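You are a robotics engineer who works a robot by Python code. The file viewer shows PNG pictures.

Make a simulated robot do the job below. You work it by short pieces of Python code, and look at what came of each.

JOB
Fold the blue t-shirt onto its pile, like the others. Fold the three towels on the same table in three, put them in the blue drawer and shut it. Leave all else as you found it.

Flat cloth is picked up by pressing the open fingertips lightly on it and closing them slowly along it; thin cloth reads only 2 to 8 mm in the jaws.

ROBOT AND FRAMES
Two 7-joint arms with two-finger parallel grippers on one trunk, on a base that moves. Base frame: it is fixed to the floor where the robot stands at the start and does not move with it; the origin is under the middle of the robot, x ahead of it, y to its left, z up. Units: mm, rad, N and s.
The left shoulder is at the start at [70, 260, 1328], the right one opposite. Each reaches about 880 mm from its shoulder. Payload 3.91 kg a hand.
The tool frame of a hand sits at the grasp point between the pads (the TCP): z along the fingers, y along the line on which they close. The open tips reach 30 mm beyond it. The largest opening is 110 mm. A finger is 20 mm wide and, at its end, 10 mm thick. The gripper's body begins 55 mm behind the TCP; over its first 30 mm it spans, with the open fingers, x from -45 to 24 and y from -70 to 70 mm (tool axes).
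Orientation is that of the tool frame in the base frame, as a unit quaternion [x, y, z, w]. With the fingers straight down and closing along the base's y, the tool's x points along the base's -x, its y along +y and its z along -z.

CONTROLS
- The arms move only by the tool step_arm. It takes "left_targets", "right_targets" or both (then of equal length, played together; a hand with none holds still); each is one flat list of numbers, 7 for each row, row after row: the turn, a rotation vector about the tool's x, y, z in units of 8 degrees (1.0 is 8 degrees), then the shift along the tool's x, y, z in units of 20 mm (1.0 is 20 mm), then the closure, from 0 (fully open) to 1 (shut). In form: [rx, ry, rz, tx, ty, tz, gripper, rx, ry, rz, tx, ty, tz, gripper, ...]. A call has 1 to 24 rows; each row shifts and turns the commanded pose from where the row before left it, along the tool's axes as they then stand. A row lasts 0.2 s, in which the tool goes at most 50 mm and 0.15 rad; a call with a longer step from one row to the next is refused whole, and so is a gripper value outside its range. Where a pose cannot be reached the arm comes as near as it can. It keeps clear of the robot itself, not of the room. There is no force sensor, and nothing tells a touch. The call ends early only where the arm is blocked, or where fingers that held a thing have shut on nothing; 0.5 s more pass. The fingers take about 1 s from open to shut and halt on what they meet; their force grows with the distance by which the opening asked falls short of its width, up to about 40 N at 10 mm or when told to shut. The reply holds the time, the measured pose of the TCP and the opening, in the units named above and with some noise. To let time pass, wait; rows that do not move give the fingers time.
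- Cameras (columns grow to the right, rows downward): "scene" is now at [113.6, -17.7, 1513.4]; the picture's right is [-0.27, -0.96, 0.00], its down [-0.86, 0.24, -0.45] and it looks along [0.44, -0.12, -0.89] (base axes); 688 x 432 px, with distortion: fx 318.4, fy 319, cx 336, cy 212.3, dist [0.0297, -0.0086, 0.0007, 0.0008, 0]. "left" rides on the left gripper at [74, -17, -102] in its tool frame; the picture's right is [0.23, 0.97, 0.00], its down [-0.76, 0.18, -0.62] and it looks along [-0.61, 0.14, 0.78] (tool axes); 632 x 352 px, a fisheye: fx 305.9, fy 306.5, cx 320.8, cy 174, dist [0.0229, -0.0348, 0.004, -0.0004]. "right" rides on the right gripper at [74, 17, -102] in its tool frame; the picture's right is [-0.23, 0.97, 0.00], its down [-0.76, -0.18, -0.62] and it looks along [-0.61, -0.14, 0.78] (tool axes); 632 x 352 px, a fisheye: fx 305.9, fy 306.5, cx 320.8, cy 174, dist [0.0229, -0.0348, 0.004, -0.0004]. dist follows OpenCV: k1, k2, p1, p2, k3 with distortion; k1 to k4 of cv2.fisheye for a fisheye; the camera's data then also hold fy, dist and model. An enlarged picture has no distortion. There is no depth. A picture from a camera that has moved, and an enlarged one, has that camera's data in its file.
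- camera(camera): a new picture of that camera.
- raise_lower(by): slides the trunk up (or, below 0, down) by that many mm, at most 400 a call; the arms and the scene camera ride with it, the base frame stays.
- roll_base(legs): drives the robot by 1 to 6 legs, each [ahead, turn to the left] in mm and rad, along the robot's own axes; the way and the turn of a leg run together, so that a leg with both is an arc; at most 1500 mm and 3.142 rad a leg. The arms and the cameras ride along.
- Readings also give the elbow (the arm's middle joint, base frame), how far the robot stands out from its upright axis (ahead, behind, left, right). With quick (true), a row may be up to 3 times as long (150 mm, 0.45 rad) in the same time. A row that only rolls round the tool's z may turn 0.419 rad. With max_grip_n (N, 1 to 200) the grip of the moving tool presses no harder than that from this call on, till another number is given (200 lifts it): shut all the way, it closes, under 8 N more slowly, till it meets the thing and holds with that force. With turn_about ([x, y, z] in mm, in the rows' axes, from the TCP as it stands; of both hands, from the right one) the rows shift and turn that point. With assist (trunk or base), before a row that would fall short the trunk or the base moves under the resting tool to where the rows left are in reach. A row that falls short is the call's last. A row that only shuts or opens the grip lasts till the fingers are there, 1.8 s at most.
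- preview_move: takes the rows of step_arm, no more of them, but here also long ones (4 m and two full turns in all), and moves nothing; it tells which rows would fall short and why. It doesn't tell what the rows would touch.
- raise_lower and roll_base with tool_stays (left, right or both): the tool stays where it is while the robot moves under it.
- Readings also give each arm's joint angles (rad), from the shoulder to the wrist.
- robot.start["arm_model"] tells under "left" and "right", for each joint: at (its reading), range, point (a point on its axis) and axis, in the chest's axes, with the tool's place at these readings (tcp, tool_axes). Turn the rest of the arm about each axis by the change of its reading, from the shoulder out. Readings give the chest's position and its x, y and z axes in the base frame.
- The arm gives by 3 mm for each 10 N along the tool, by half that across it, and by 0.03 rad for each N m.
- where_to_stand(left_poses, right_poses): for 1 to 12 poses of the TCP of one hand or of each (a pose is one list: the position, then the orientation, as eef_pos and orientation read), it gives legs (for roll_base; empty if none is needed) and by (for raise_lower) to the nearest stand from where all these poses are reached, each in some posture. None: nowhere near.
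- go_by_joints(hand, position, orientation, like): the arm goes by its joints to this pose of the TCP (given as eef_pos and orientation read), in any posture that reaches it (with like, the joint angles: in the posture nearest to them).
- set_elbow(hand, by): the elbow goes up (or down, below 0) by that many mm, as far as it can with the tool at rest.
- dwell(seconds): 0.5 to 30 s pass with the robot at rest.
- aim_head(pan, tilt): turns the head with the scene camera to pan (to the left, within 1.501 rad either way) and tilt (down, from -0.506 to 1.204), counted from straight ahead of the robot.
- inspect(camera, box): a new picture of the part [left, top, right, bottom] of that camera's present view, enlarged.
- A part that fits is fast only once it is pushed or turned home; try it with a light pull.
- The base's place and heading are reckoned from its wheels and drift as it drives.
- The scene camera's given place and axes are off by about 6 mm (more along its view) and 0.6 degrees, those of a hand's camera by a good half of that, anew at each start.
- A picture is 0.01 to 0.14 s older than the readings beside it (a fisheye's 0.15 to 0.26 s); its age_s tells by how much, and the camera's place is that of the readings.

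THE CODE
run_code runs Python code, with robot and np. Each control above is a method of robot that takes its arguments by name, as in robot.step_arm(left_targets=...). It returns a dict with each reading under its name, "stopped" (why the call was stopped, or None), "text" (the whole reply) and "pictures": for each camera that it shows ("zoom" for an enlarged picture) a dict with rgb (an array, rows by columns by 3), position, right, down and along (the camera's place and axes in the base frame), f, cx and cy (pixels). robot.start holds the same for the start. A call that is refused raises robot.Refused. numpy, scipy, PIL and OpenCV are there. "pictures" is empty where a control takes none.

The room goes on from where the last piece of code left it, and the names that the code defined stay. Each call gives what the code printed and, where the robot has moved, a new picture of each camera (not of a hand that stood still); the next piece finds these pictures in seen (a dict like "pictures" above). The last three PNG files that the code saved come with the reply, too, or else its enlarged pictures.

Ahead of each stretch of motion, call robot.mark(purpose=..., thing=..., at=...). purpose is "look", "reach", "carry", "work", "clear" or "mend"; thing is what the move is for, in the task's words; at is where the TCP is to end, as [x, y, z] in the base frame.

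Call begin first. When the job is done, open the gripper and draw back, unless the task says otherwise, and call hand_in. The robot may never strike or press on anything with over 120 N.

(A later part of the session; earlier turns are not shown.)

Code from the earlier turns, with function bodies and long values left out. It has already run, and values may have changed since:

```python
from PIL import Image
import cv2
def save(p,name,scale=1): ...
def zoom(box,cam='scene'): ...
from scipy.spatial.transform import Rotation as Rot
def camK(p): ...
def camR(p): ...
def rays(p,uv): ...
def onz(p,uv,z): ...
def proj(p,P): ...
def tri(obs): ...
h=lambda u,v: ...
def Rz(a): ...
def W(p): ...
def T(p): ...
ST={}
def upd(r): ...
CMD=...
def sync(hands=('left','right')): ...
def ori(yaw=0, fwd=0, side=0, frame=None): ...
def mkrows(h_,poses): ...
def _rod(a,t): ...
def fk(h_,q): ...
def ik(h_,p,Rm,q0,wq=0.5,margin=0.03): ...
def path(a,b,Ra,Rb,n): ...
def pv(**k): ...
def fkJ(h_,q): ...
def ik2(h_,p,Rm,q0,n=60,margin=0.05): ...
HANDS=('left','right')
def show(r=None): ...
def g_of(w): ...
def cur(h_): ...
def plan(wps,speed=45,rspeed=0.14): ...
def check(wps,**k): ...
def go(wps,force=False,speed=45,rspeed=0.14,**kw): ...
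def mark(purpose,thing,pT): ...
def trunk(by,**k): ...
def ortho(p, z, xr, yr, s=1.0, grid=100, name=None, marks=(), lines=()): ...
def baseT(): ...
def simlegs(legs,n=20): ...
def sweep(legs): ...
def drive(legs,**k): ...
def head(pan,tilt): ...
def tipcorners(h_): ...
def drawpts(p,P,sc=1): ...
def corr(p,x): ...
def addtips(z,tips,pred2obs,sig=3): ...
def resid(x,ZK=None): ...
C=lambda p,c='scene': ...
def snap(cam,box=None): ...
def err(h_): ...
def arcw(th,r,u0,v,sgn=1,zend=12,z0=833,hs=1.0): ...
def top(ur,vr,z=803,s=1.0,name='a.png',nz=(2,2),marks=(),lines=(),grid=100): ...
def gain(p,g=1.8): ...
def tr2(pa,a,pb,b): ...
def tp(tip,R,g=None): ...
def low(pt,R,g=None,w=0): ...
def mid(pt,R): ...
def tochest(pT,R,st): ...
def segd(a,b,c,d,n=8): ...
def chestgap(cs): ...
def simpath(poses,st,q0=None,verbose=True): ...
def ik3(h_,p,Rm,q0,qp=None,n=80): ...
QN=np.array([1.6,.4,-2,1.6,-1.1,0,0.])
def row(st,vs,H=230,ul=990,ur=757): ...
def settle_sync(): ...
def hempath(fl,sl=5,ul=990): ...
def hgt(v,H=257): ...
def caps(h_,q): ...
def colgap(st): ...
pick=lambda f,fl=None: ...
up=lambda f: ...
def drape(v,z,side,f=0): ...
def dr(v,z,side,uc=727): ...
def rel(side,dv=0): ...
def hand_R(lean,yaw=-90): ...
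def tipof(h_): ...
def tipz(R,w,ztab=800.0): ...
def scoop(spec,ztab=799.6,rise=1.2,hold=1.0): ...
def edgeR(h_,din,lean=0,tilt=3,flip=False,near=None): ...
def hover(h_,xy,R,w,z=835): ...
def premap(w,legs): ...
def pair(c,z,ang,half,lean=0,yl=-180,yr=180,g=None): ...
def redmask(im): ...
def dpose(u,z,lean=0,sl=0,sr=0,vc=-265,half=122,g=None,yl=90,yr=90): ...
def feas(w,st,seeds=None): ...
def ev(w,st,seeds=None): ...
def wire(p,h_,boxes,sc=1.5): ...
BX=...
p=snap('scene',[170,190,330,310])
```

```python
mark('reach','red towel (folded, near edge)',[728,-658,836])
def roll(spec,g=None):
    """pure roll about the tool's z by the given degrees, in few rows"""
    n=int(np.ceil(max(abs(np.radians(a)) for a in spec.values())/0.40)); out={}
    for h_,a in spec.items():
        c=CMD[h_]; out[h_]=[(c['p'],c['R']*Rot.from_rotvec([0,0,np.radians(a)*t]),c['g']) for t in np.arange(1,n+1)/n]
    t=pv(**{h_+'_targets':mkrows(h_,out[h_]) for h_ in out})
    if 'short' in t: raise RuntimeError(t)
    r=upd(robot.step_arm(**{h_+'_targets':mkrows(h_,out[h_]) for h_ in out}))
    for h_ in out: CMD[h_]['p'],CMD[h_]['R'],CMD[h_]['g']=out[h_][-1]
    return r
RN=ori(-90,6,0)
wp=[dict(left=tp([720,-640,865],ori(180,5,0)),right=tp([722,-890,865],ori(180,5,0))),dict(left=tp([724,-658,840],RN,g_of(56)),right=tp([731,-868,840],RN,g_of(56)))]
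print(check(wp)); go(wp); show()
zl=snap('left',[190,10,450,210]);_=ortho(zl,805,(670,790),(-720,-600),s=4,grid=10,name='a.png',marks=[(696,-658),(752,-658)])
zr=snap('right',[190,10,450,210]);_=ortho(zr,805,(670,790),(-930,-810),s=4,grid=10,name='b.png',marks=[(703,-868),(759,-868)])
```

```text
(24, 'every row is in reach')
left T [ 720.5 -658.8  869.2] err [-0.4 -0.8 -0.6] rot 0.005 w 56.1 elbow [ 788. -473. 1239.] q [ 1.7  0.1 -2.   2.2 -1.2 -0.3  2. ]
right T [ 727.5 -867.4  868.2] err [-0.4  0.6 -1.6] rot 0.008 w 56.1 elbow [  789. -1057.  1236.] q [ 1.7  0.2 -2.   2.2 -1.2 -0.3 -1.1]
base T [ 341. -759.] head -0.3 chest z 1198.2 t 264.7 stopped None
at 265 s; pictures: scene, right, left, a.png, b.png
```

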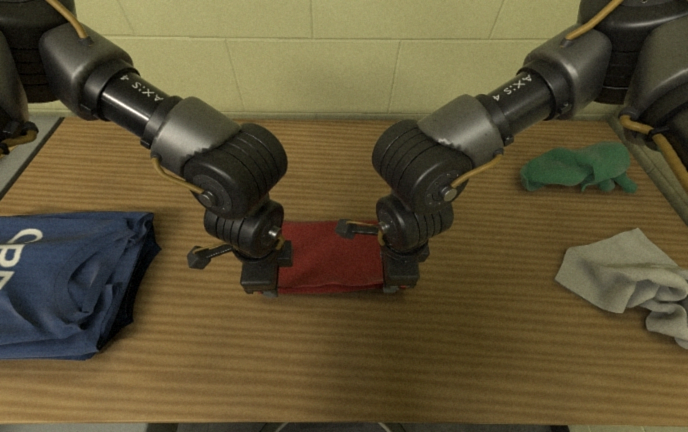

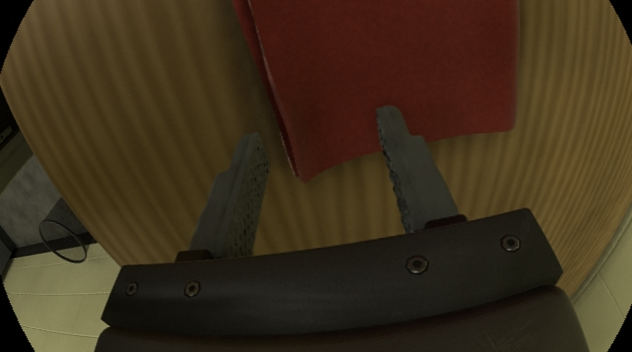

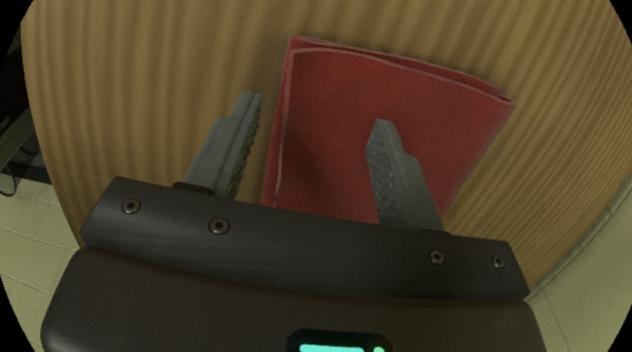

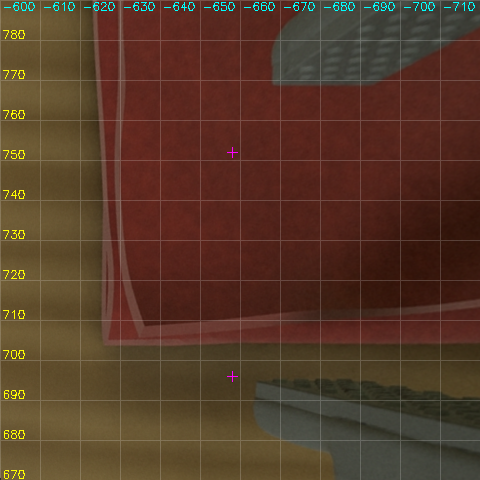

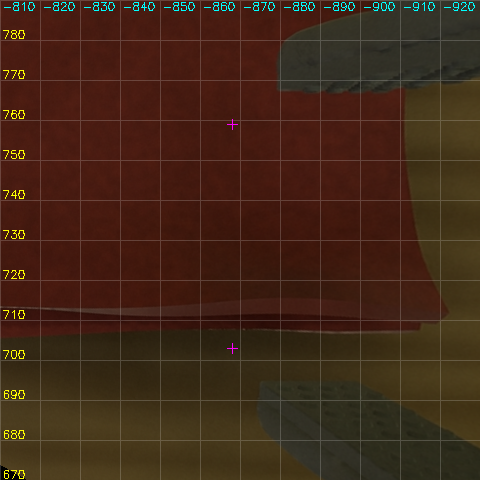

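```python
RN=ori(-90,8,0)
scoop(dict(left=([726,-658],RN,56,(1,0)),right=([730,-868],RN,56,(1,0))),rise=3.5); show()
mark('carry','red towel (into the blue drawer)',[345,-290,710])
def pr2(c,z,ang=90,half=105,lean=0,g=None): return pair(c,z,ang,half,lean,yl=0,yr=0,g=g)
wp=[dict(**pr2((760,-763),835,lean=8),n=2),dict(**pr2((840,-761),940,lean=10),v=30),dict(**pr2((861,-760),1040,lean=10),v=35)]
print(check(wp)); go(wp); show()
save(gain(snap('scene',[220,60,460,260]),1.5),'a.png',1.3)
```

```text
left T [ 746.1 -658.8  838.3] err [-1.3 -0.8  0.5] rot 0.004 w 9.2 elbow [ 790. -470. 1214.] q [ 1.7  0.1 -2.1  2.1 -1.1 -0.3  1.9]
right T [ 750.1 -866.6  838.2] err [-1.3  1.4  0.4] rot 0.011 w 11.9 elbow [  789. -1060.  1208.] q [ 1.6  0.2 -2.1  2.1 -1.2 -0.3 -1.2]
base T [ 341. -759.] head -0.3 chest z 1197.6 t 267.4 stopped None
(10, 'every row is in reach')
left T [ 854.8 -655.6 1069.3] err [-1.  -0.6 -0.2] rot 0.003 w 8.8 elbow [ 731. -437. 1392.] q [ 2.1  0.2 -1.9  1.9 -1.2  0.3  1.6]
right T [ 853.7 -864.  1067.8] err [-2.1  1.  -1.7] rot 0.005 w 11.6 elbow [  735. -1085.  1387.] q [ 2.1  0.2 -1.9  1.9 -1.2  0.3 -1.5]
base T [ 341. -759.] head -0.3 chest z 1197.0 t 270.6 stopped None
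at 272 s; pictures: scene, right, left, a.png
```

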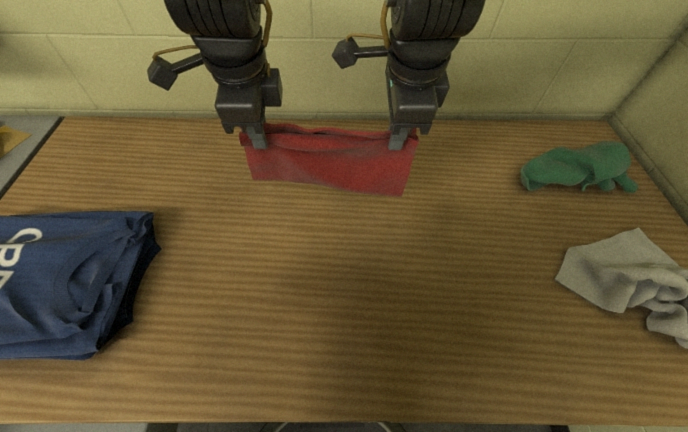

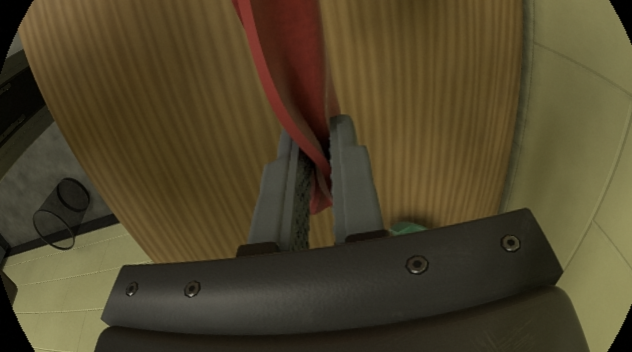

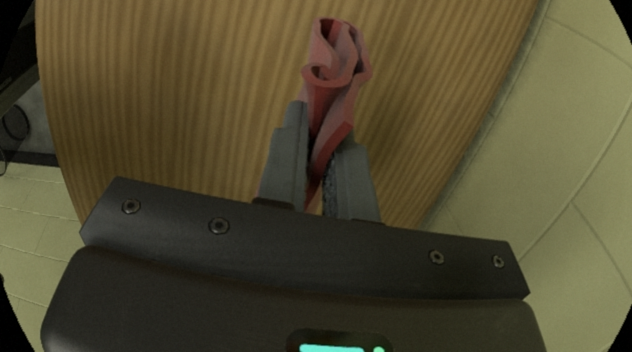

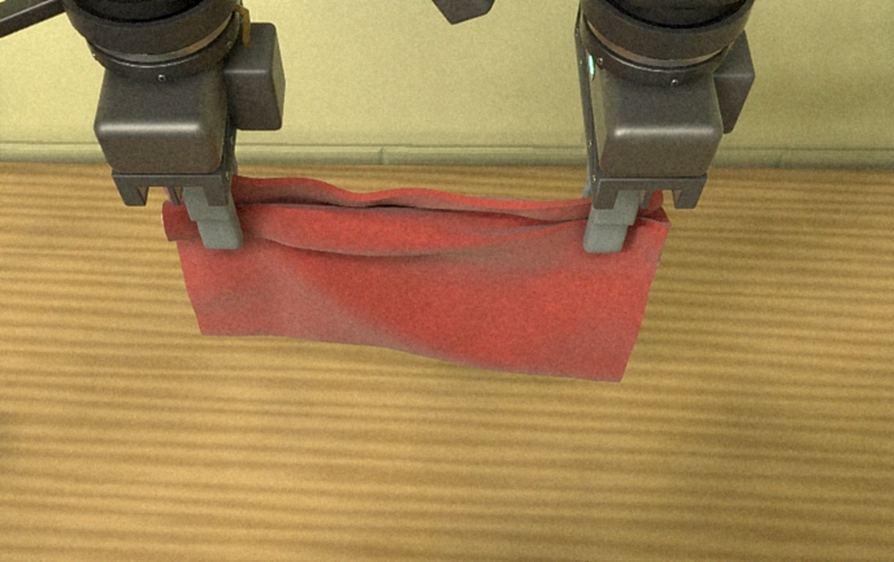

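```python
drive([(0,np.radians(89))]); show()
P5=dict(seen)
zA=snap('scene',[130,130,560,400]); save(gain(zA,1.6),'a.png',1.7)
save(gain(snap('left'),1.6),'b.png',1.7); save(gain(snap('right'),1.6),'c.png',1.7)
```

```text
left T [ 254.8 -245.5 1070. ] err [0. 0. 0.] rot 0.000 w 8.8 elbow [  31. -361. 1391.] q [ 2.1  0.2 -1.9  1.9 -1.2  0.3  1.6]
right T [ 463.  -254.1 1067.9] err [0. 0. 0.] rot 0.000 w 9.2 elbow [ 680. -381. 1387.] q [ 2.1  0.2 -1.9  1.9 -1.2  0.3 -1.5]
base T [ 341. -760.] head 87.6 chest z 1197.0 t 276.9 stopped None
at 277 s; pictures: scene, right, left, a.png, b.png, c.png
```

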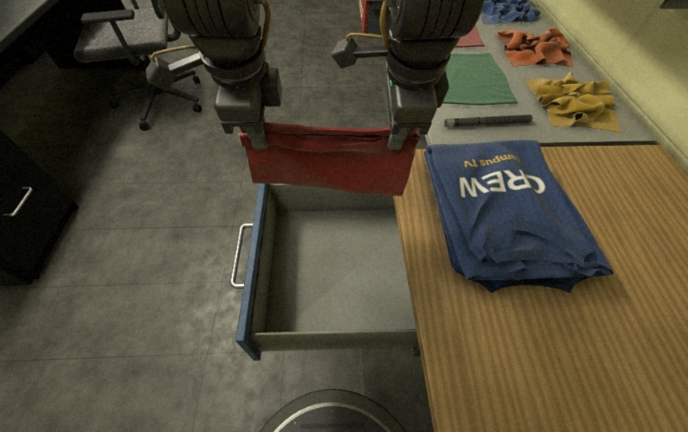

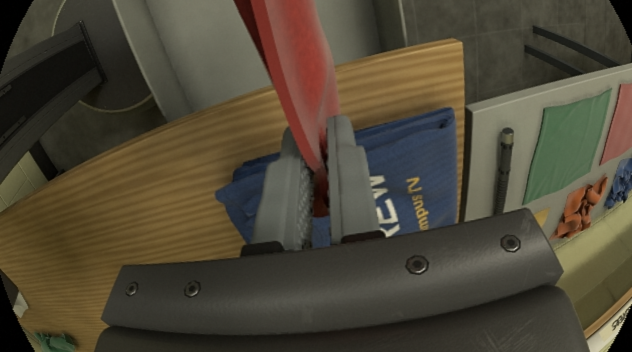

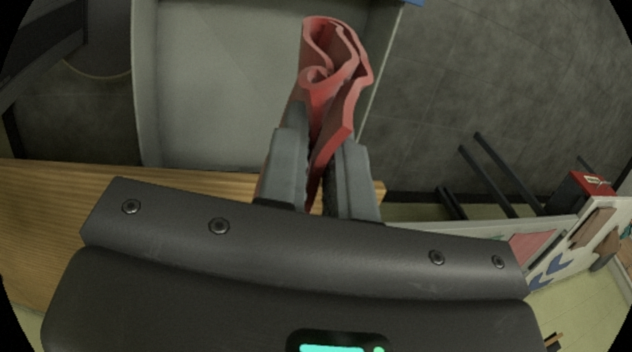

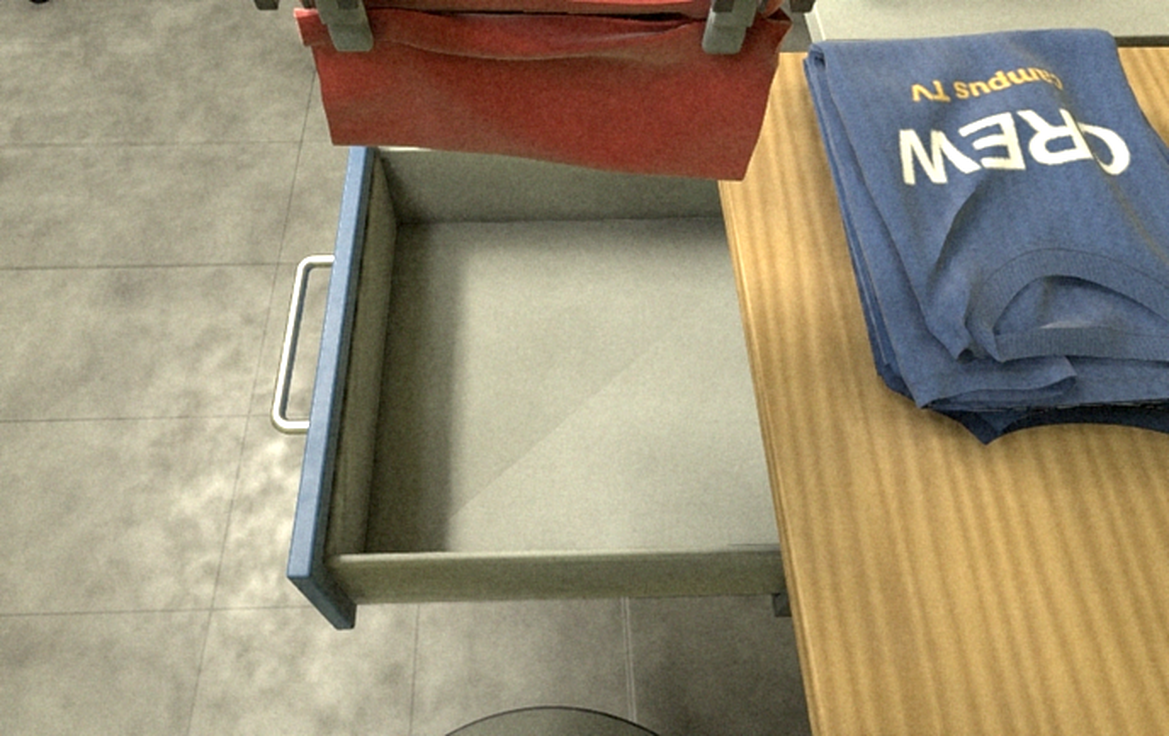

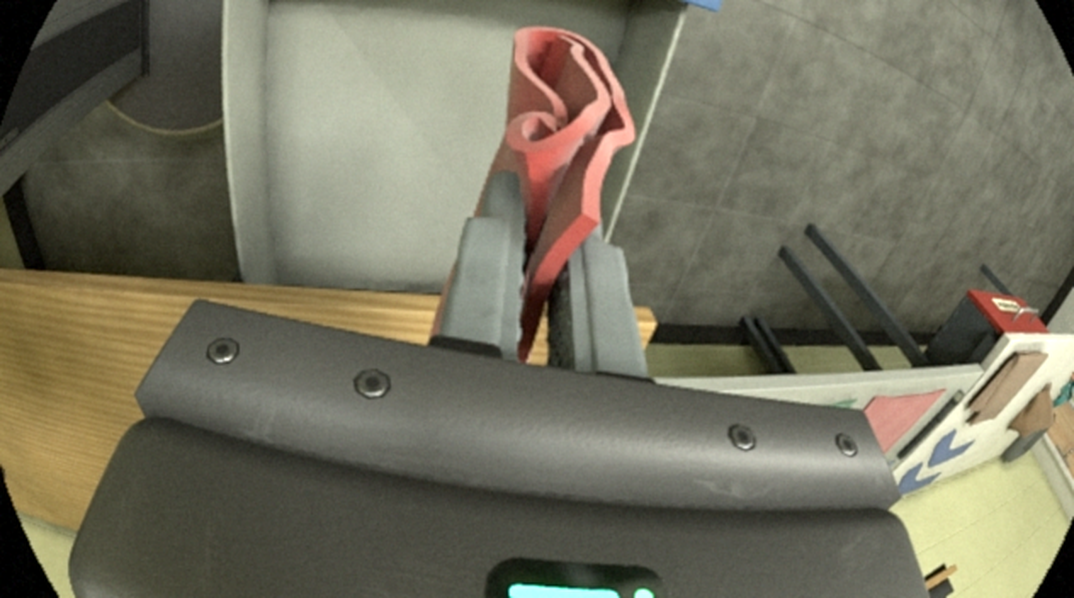

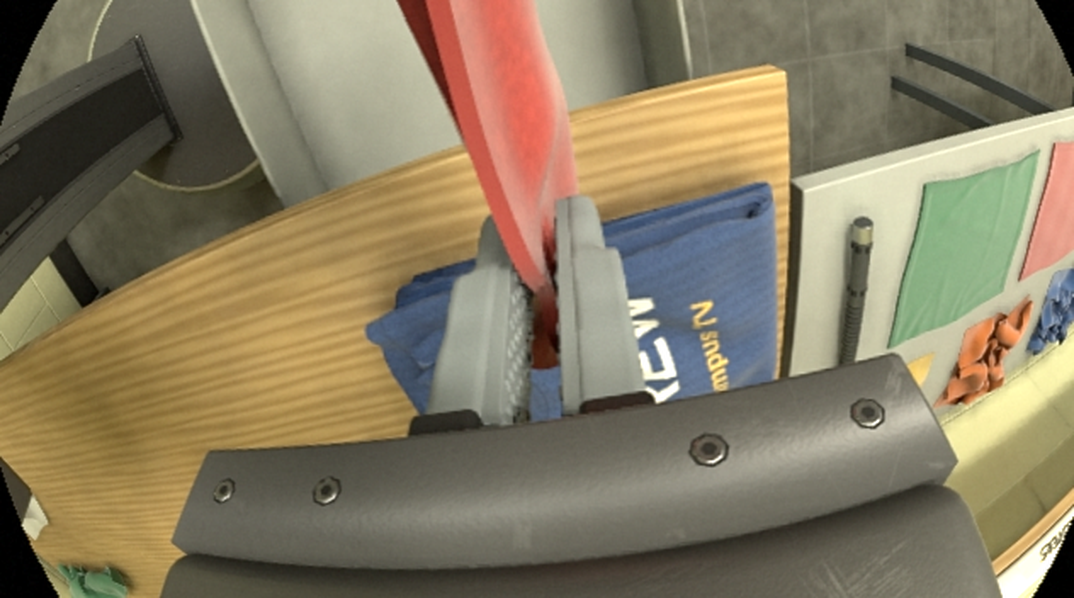

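```python
def linetri(obs,dirT):
    d=np.array(dirT,float);d/=np.linalg.norm(d); Pm=np.eye(3)-np.outer(d,d); A=np.outer(d,d); b=d*(d@np.array([350,-265,700.]))
    for p,uv in obs:
        r=Pm@T(rays(p,[uv])[0]); r/=np.linalg.norm(r); n=np.cross(d,r); A=A+np.outer(n,n); b=b+n*(n@T(p['position']))
    return np.linalg.solve(A,b).round(1)
cl_,cr_=C(P5['left'],'left'),C(P5['right'],'right'); k=1.7; DU=(1,-.02,0)
print('far floor edge',linetri([(zA,(560/k,220/k)),(cr_,(645/k,75/k))],DU),linetri([(zA,(420/k,223/k)),(cl_,(622/k,40/k))],DU))
print('far top',linetri([(zA,(420/k,149/k)),(cr_,(689/k,70/k))],DU),linetri([(zA,(420/k,149/k)),(cl_,(650/k,120/k))],DU))
print('near top',linetri([(zA,(550/k,553/k)),(cl_,(226/k,150/k))],DU),linetri([(zA,(550/k,553/k)),(cr_,(245/k,130/k))],DU))
print('front panel far top inner corner',tr2(zA,(372/k,148/k),cl_,(720/k,8/k)))
for z in (655,665): print(z,T(onz(zA,[(399/k,224/k),(366/k,548/k)],z)))
for z in (755,770): print(z,T(onz(zA,[(378/k,150/k),(332/k,553/k),(308/k,577/k),(288/k,577/k)],z)))
print('table edge',T(onz(zA,[(722/k,185/k),(810/k,730/k)],800)))
```

```text
far floor edge [ 341.5 -692.1 1467.9] [ 344.2 -556.3 1281.9]
far top [ 341.4 -693.5 1455.8] [ 344.5 -540.  1278.8]
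near top [ 343.9 -571.6 1172.5] [ 341.3 -702.1 1649.2]
front panel far top inner corner (array([ 474.8, -654.5, 1560.4]), array([14358.7, 14448. ]))
655 [[ 215.8  -96.7  655. ]
 [ 207.2 -418.8  655. ]]
665 [[ 217.6 -104.   665. ]
 [ 209.1 -421.7  665. ]]
755 [[ 209.6  -83.2  755. ]
 [ 203.3 -449.9  755. ]
 [ 188.6 -465.1  755. ]
 [ 175.1 -464.4  755. ]]
770 [[ 212.9  -96.3  770. ]
 [ 206.8 -454.2  770. ]
 [ 192.4 -469.   770. ]
 [ 179.2 -468.3  770. ]]
table edge [[ 512.6 -174.7  800. ]
 [ 499.3 -576.7  800. ]]
at 277 s; pictures: none, as the robot has not moved
```

```python
cl_,cr_=snap('left'),snap('right')
print('far floor edge',linetri([(zA,(560/k,220/k)),(cr_,(645/k,75/k))],DU),linetri([(zA,(420/k,223/k)),(cl_,(622/k,40/k))],DU))
print('far top',linetri([(zA,(420/k,149/k)),(cr_,(689/k,70/k))],DU),linetri([(zA,(420/k,149/k)),(cl_,(650/k,120/k))],DU))
print('near top',linetri([(zA,(550/k,553/k)),(cl_,(226/k,150/k))],DU),linetri([(zA,(550/k,553/k)),(cr_,(245/k,130/k))],DU))
print('front panel far top inner corner',tr2(zA,(372/k,148/k),cl_,(720/k,8/k)))
print('near floor', T(onz(cl_,[(270/k,150/k)],658)))
```

```text
far floor edge [353.7 -77.7 626.2] [353.8 -73.1 619.8]
far top [353.9 -71.5 738.4] [354.  -65.7 731.8]
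near top [ 346.2 -454.2  743.7] [ 346.2 -453.8  742.1]
front panel far top inner corner (array([197.1, -19.8, 697.5]), array([6.2, 6.6]))
near floor [[ 421.7 -438.2  658. ]]
at 277 s; pictures: none, as the robot has not moved
```

```python
print('handle',T(onz(zA,[(303/k,262/k),(278/k,425/k)],714)))
def dpair(uc,v,z,lean=0,inw=5,half=105,ang=178.3,g=None):
    w=pr2((uc,v),z,ang,half,lean,g); fw=W([np.cos(np.radians(ang-90)),np.sin(np.radians(ang-90)),0]); out={}
    for h_,s in (('left',1),('right',-1)):
        p,R,_=w[h_]; tip=p+30*T(R.apply([0,0,1])); out[h_]=tp(tip,Rot.from_rotvec(fw*np.radians(inw*s))*R,g)
    return out
w=dpair(353,-178,760,12); print([T(w[h_][1].apply([0,0,1])).round(2) for h_ in HANDS])
wp=[dict(**dpair(355,-178,900,10,3),v=35),dict(**dpair(355,-174,755,12),v=25)]
rest=[dpair(354,-200,715,14),dpair(351,-297,652,16),dpair(350,-335,660,14)]
print(check(wp),check(wp+rest)); go(wp); show()
zA=snap('scene',[210,130,460,370]); save(gain(zA,1.8),'a.png',1.5)
```

```text
handle [[ 142.  -178.6  714. ]
 [ 140.7 -335.5  714. ]]
[array([-0.1,  0.2, -1. ]), array([ 0.1,  0.2, -1. ])]
(11, 'every row is in reach') (17, 'every row is in reach')
left T [ 252.8 -177.3  784.2] err [ 0.3 -0.1 -0. ] rot 0.007 w 8.8 elbow [  90. -303. 1173.] q [ 1.6  0.1 -2.2  1.4 -1.  -0.1  1.3]
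right T [ 456.7 -183.4  784.7] err [-0.5 -0.2  0.5] rot 0.009 w 9.2 elbow [ 610. -323. 1174.] q [ 1.6  0.  -2.2  1.4 -1.  -0.1 -1.8]
base T [ 341. -760.] head 87.6 chest z 1195.6 t 279.5 stopped None
at 280 s; pictures: scene, right, left, a.png
```

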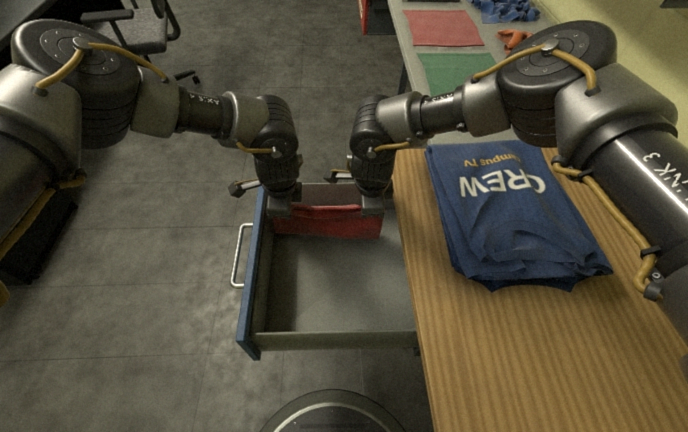

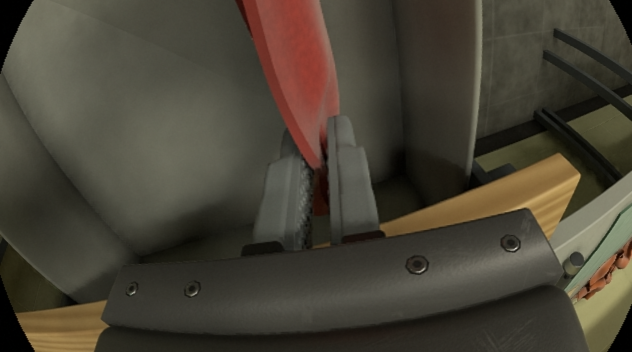

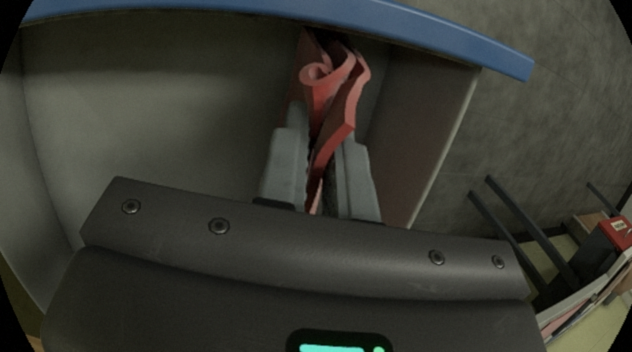

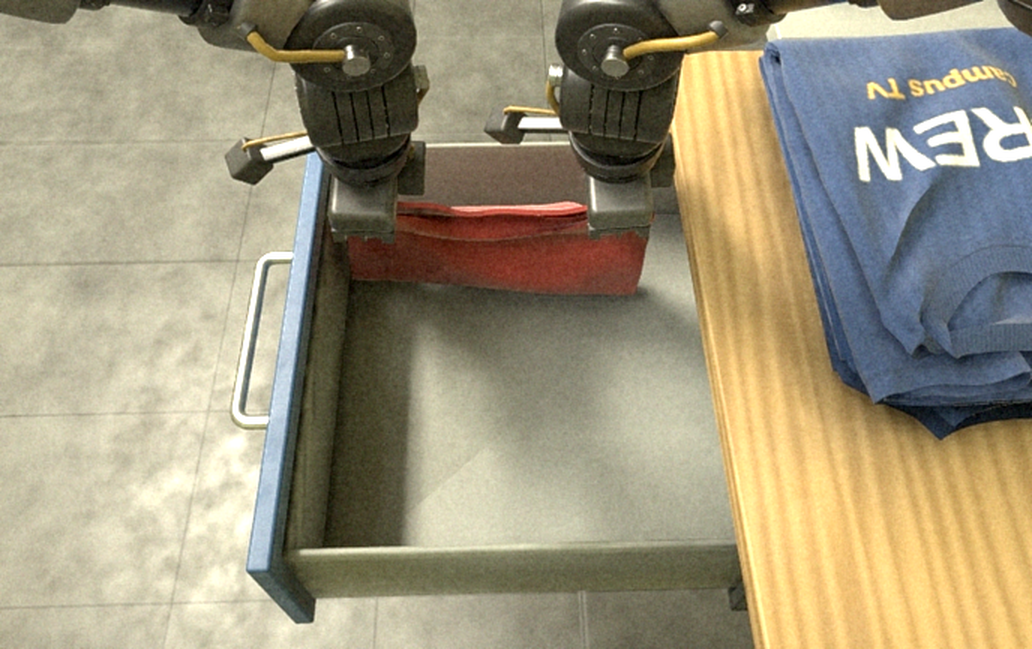

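```python
cl_=snap('left'); k=1.5
pt=linetri([(zA,(303/k,430/k)),(cl_,(300,20))],(0.03,1,0)); print('panel top inner edge',pt)
print('towel bottom at z=635',T(onz(zA,[(352/k,279/k),(637/k,293/k)],635)))
w=dpair(351,-297,652,16); p,R,_=w['left']; print('left camera low corner',p+T(R.apply([92,-17,-90])),p+T(R.apply([62,-17,-90])))
```

```text
panel top inner edge [ 202.  -260.6  735.6]
towel bottom at z=635 [[ 210.6 -154.   635. ]
 [ 495.7 -184.   635. ]]
left camera low corner [ 162.6 -340.8  770.3] [ 192.5 -341.7  767.6]
at 281 s; pictures: none, as the robot has not moved
```

```python
wp=[dict(**dpair(355,-190,735,13),v=20),dict(**dpair(354,-245,698,15),v=22),dict(**dpair(353,-297,648,16),v=22)]
go(wp); show()
save(gain(snap('left',[150,0,500,230]),2),'b.png',1.2)
save(gain(snap('scene',[210,170,460,370]),1.8),'a.png',1.4)
```

```text
left T [ 250.8 -302.1  676.6] err [ 0.5  0.1 -0.1] rot 0.013 w 8.8 elbow [  83. -322. 1076.] q [ 1.3  0.1 -2.2  1.6 -1.  -0.6  1.5]
right T [ 454.4 -308.1  676.6] err [-0.8  0.2 -0.1] rot 0.007 w 9.2 elbow [ 616. -341. 1078.] q [ 1.3  0.1 -2.2  1.6 -1.  -0.6 -1.6]
base T [ 341. -760.] head 87.6 chest z 1196.7 t 283.4 stopped None
at 283 s; pictures: scene, right, left, b.png, a.png
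```

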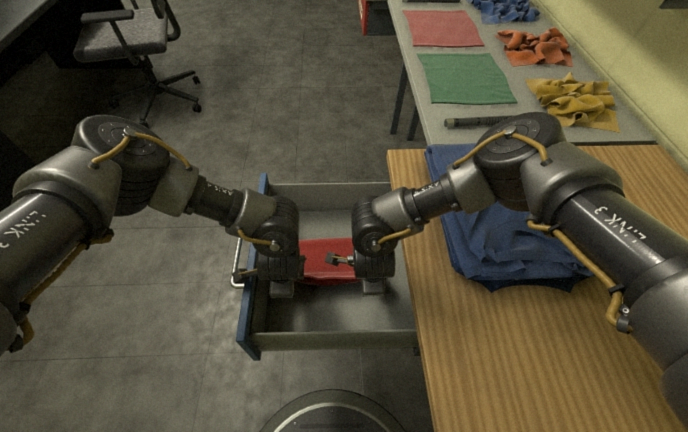

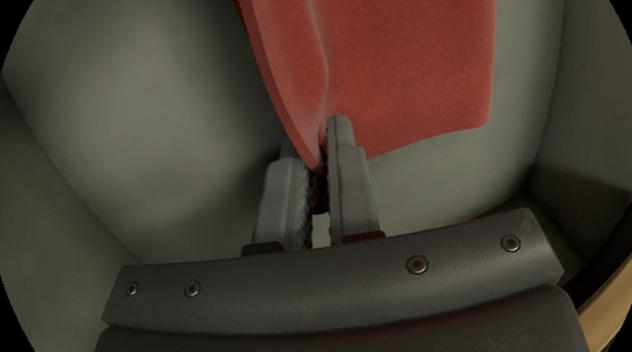

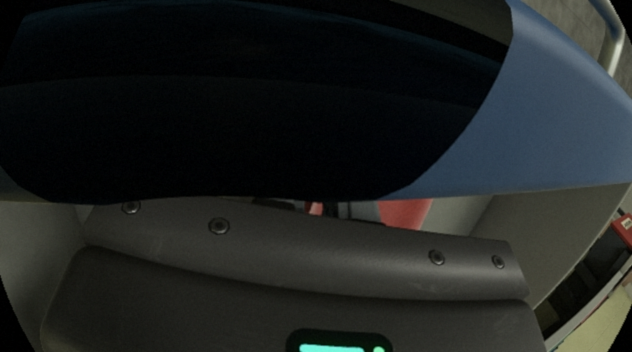

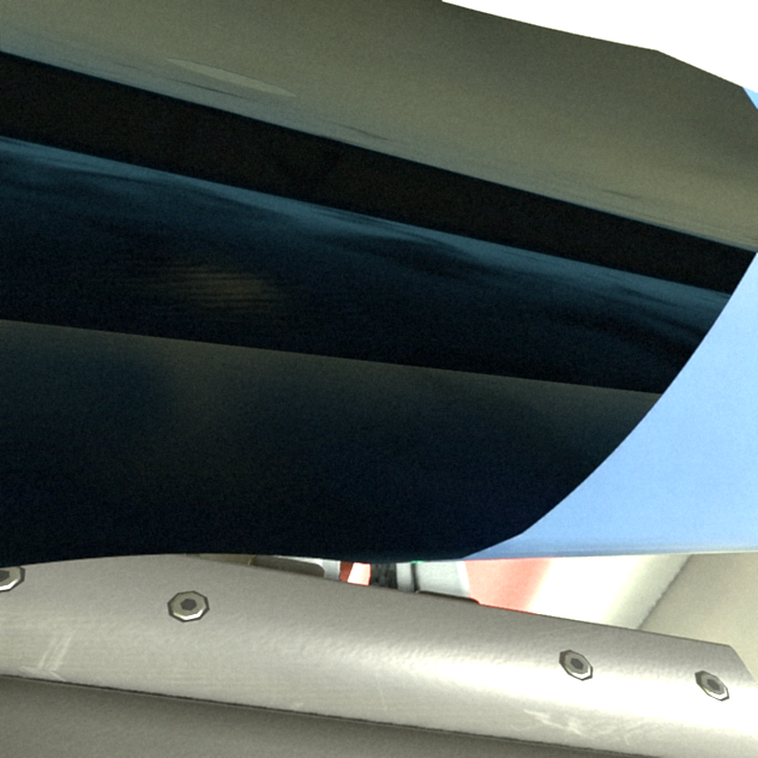

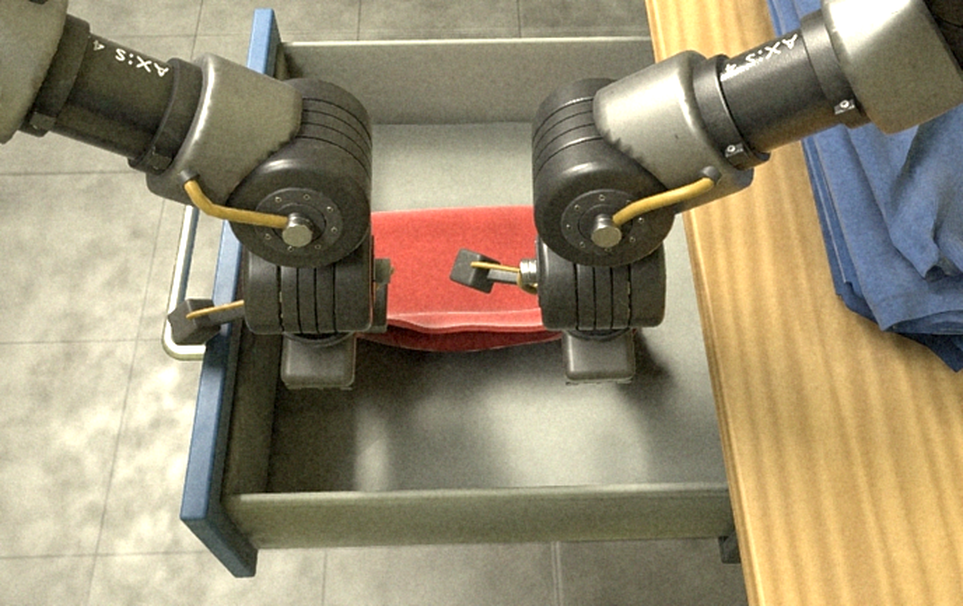

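```python
mark('clear','red towel',[353,-340,930])
wp=[dict(**dpair(353,-302,654,16),n=1),dict(**dpair(352,-324,654,16,g=g_of(38)),n=3),dict(**dpair(352,-346,662,13,g=g_of(38)),n=1),dict(**dpair(352,-352,720,8,g=g_of(42)),n=2),dict(**dpair(352,-330,900,5,2,115,g=g_of(46)),v=40)]
print(check(wp)); go(wp); show()
zA=snap('scene',[230,180,440,350]); save(gain(zA,1.8),'a.png',1.5)
_=ortho(zA,635,(170,540),(-470,-50),s=2,grid=50,name='b.png')
```

```text
(12, 'every row is in reach')
left T [ 237.7 -329.   929.3] err [-0.3  0.2 -0.6] rot 0.005 w 45.6 elbow [  32. -316. 1283.] q [ 1.8  0.2 -1.9  2.1 -1.2 -0.   1.9]
right T [ 465.2 -335.8  929.4] err [-0.7  0.2 -0.5] rot 0.002 w 44.9 elbow [ 671. -339. 1285.] q [ 1.8  0.2 -1.9  2.1 -1.2 -0.  -1.3]
base T [ 341. -760.] head 87.6 chest z 1197.0 t 286.5 stopped None
at 286 s; pictures: scene, right, left, a.png, b.png
```

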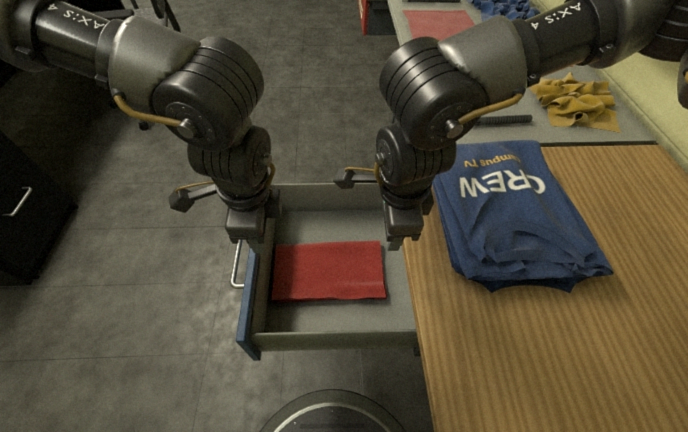

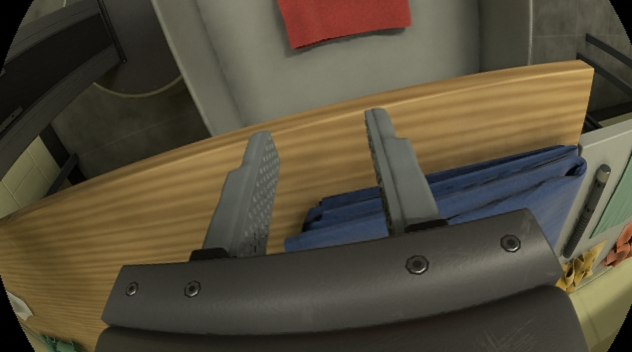

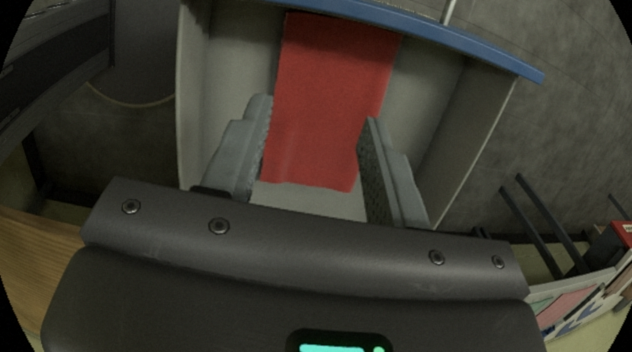

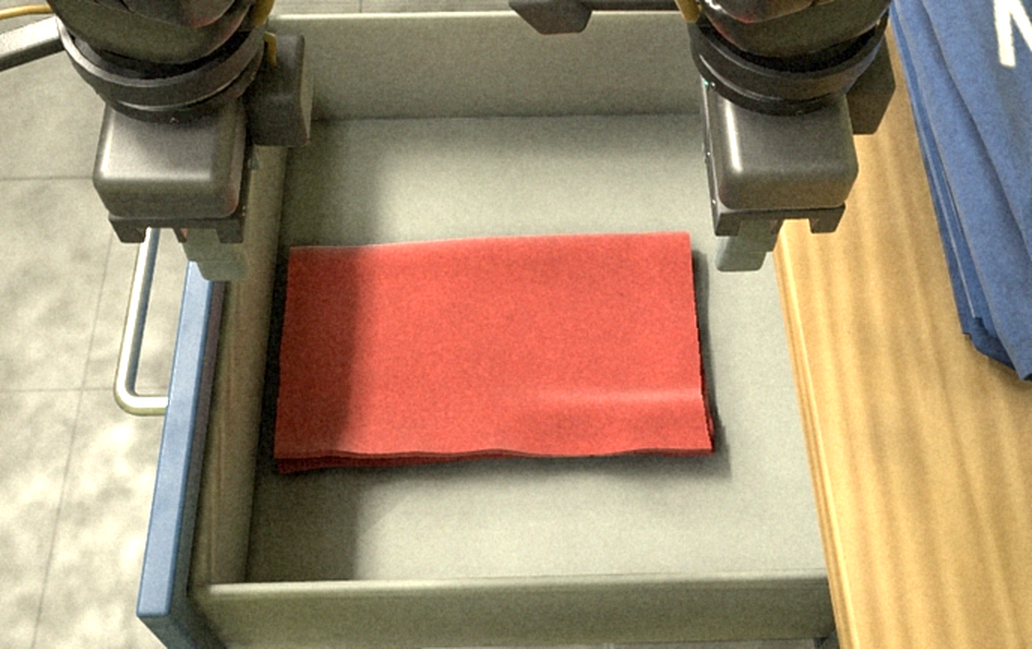

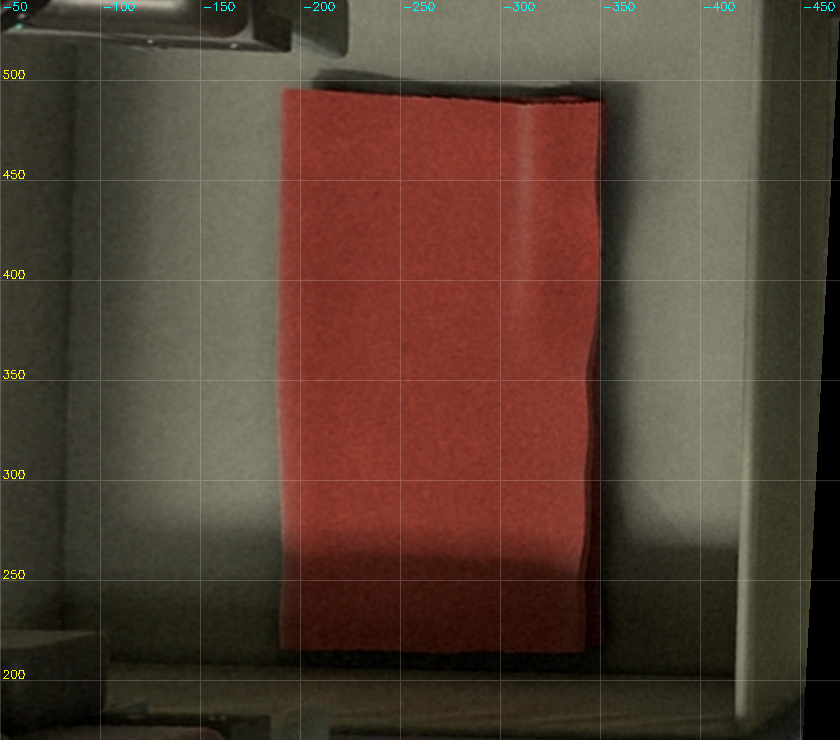

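```python
mark('reach','white towel',[760,-1190,900])
trunk(90)
legs=[(0,-np.radians(87.6+30))]; sweep(legs)
go([premap(dict(left=([900,-830,1020],ori(-120,0,0),g_of(46)),right=([520,-1230,1020],ori(-150,0,0),g_of(46))),legs)])
sweep(legs)
```

```text
left_elbow u 79.0 877.0 v -691.0 -219.0
right_elbow u 561.0 876.0 v -1248.0 -375.0
left_eef_pos u 283.0 784.0 v -869.0 -317.0
right_eef_pos u 508.0 782.0 v -1067.0 -351.0
end [ 340.8 -759.9] -30.024497822708994
left_elbow u -8.0 898.0 v -606.0 -182.0
right_elbow u 357.0 964.0 v -1383.0 -514.0
left_eef_pos u 200.0 902.0 v -830.0 -199.0
right_eef_pos u 519.0 843.0 v -1230.0 -421.0
end [ 340.8 -759.9] -30.024497822708994
at 290 s; pictures: scene, right, left
```

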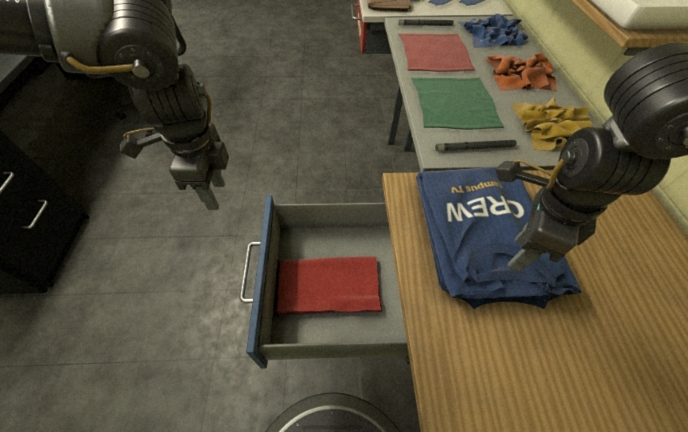

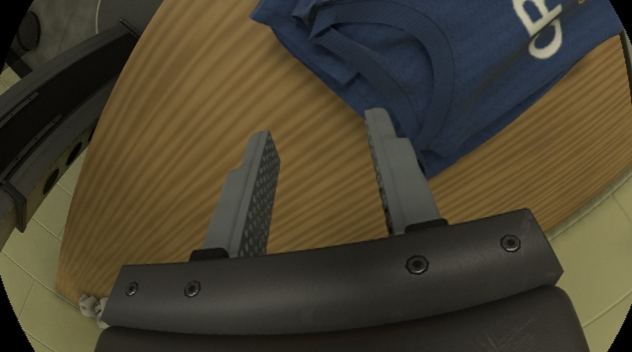

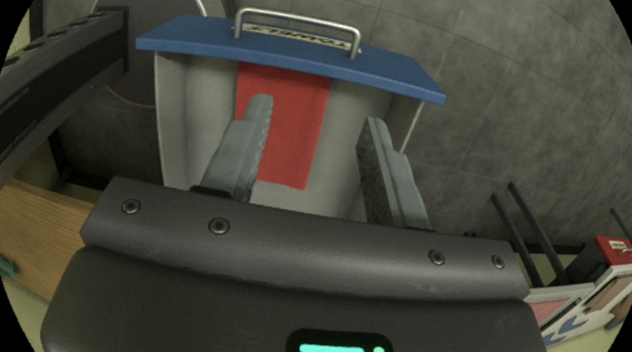

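```python
drive(legs); show()
ps,_=top((600,1200),(-1560,-1100),s=1.7,grid=50)
p=snap('scene')
def zbox(p,ur,vr,z=(803,880)):
    uv=proj(p,W([[u,v,zz] for u in ur for v in vr for zz in z])); lo=np.maximum(uv.min(0),0); hi=np.minimum(uv.max(0),[687,431]); return [int(lo[0]),int(lo[1]),int(hi[0]),int(hi[1])]
zW=snap('scene',zbox(p,(650,860),(-1480,-1180),(803,830))); save(gain(zW,1.3),'b.png',1.6)
zG=snap('scene',zbox(p,(940,1110),(-1480,-1200),(803,840))); save(gain(zG,1.8),'c.png',1.6)
```

```text
left T [ 903.4 -816.9 1020.7] err [0. 0. 0.] rot 0.000 w 45.6 elbow [ 898. -593. 1364.] q [ 1.8  0.5 -2.   1.8 -1.2  0.1  1.3]
right T [  534.6 -1226.6  1020.9] err [0. 0. 0.] rot 0.000 w 44.9 elbow [  378. -1383.  1361.] q [ 1.9  0.9 -2.1  2.3 -1.3 -0.  -1.2]
base T [ 339. -764.] head -28.3 chest z 1287.1 t 295.3 stopped None
at 295 s; pictures: scene, right, left, a.png, b.png, c.png
```

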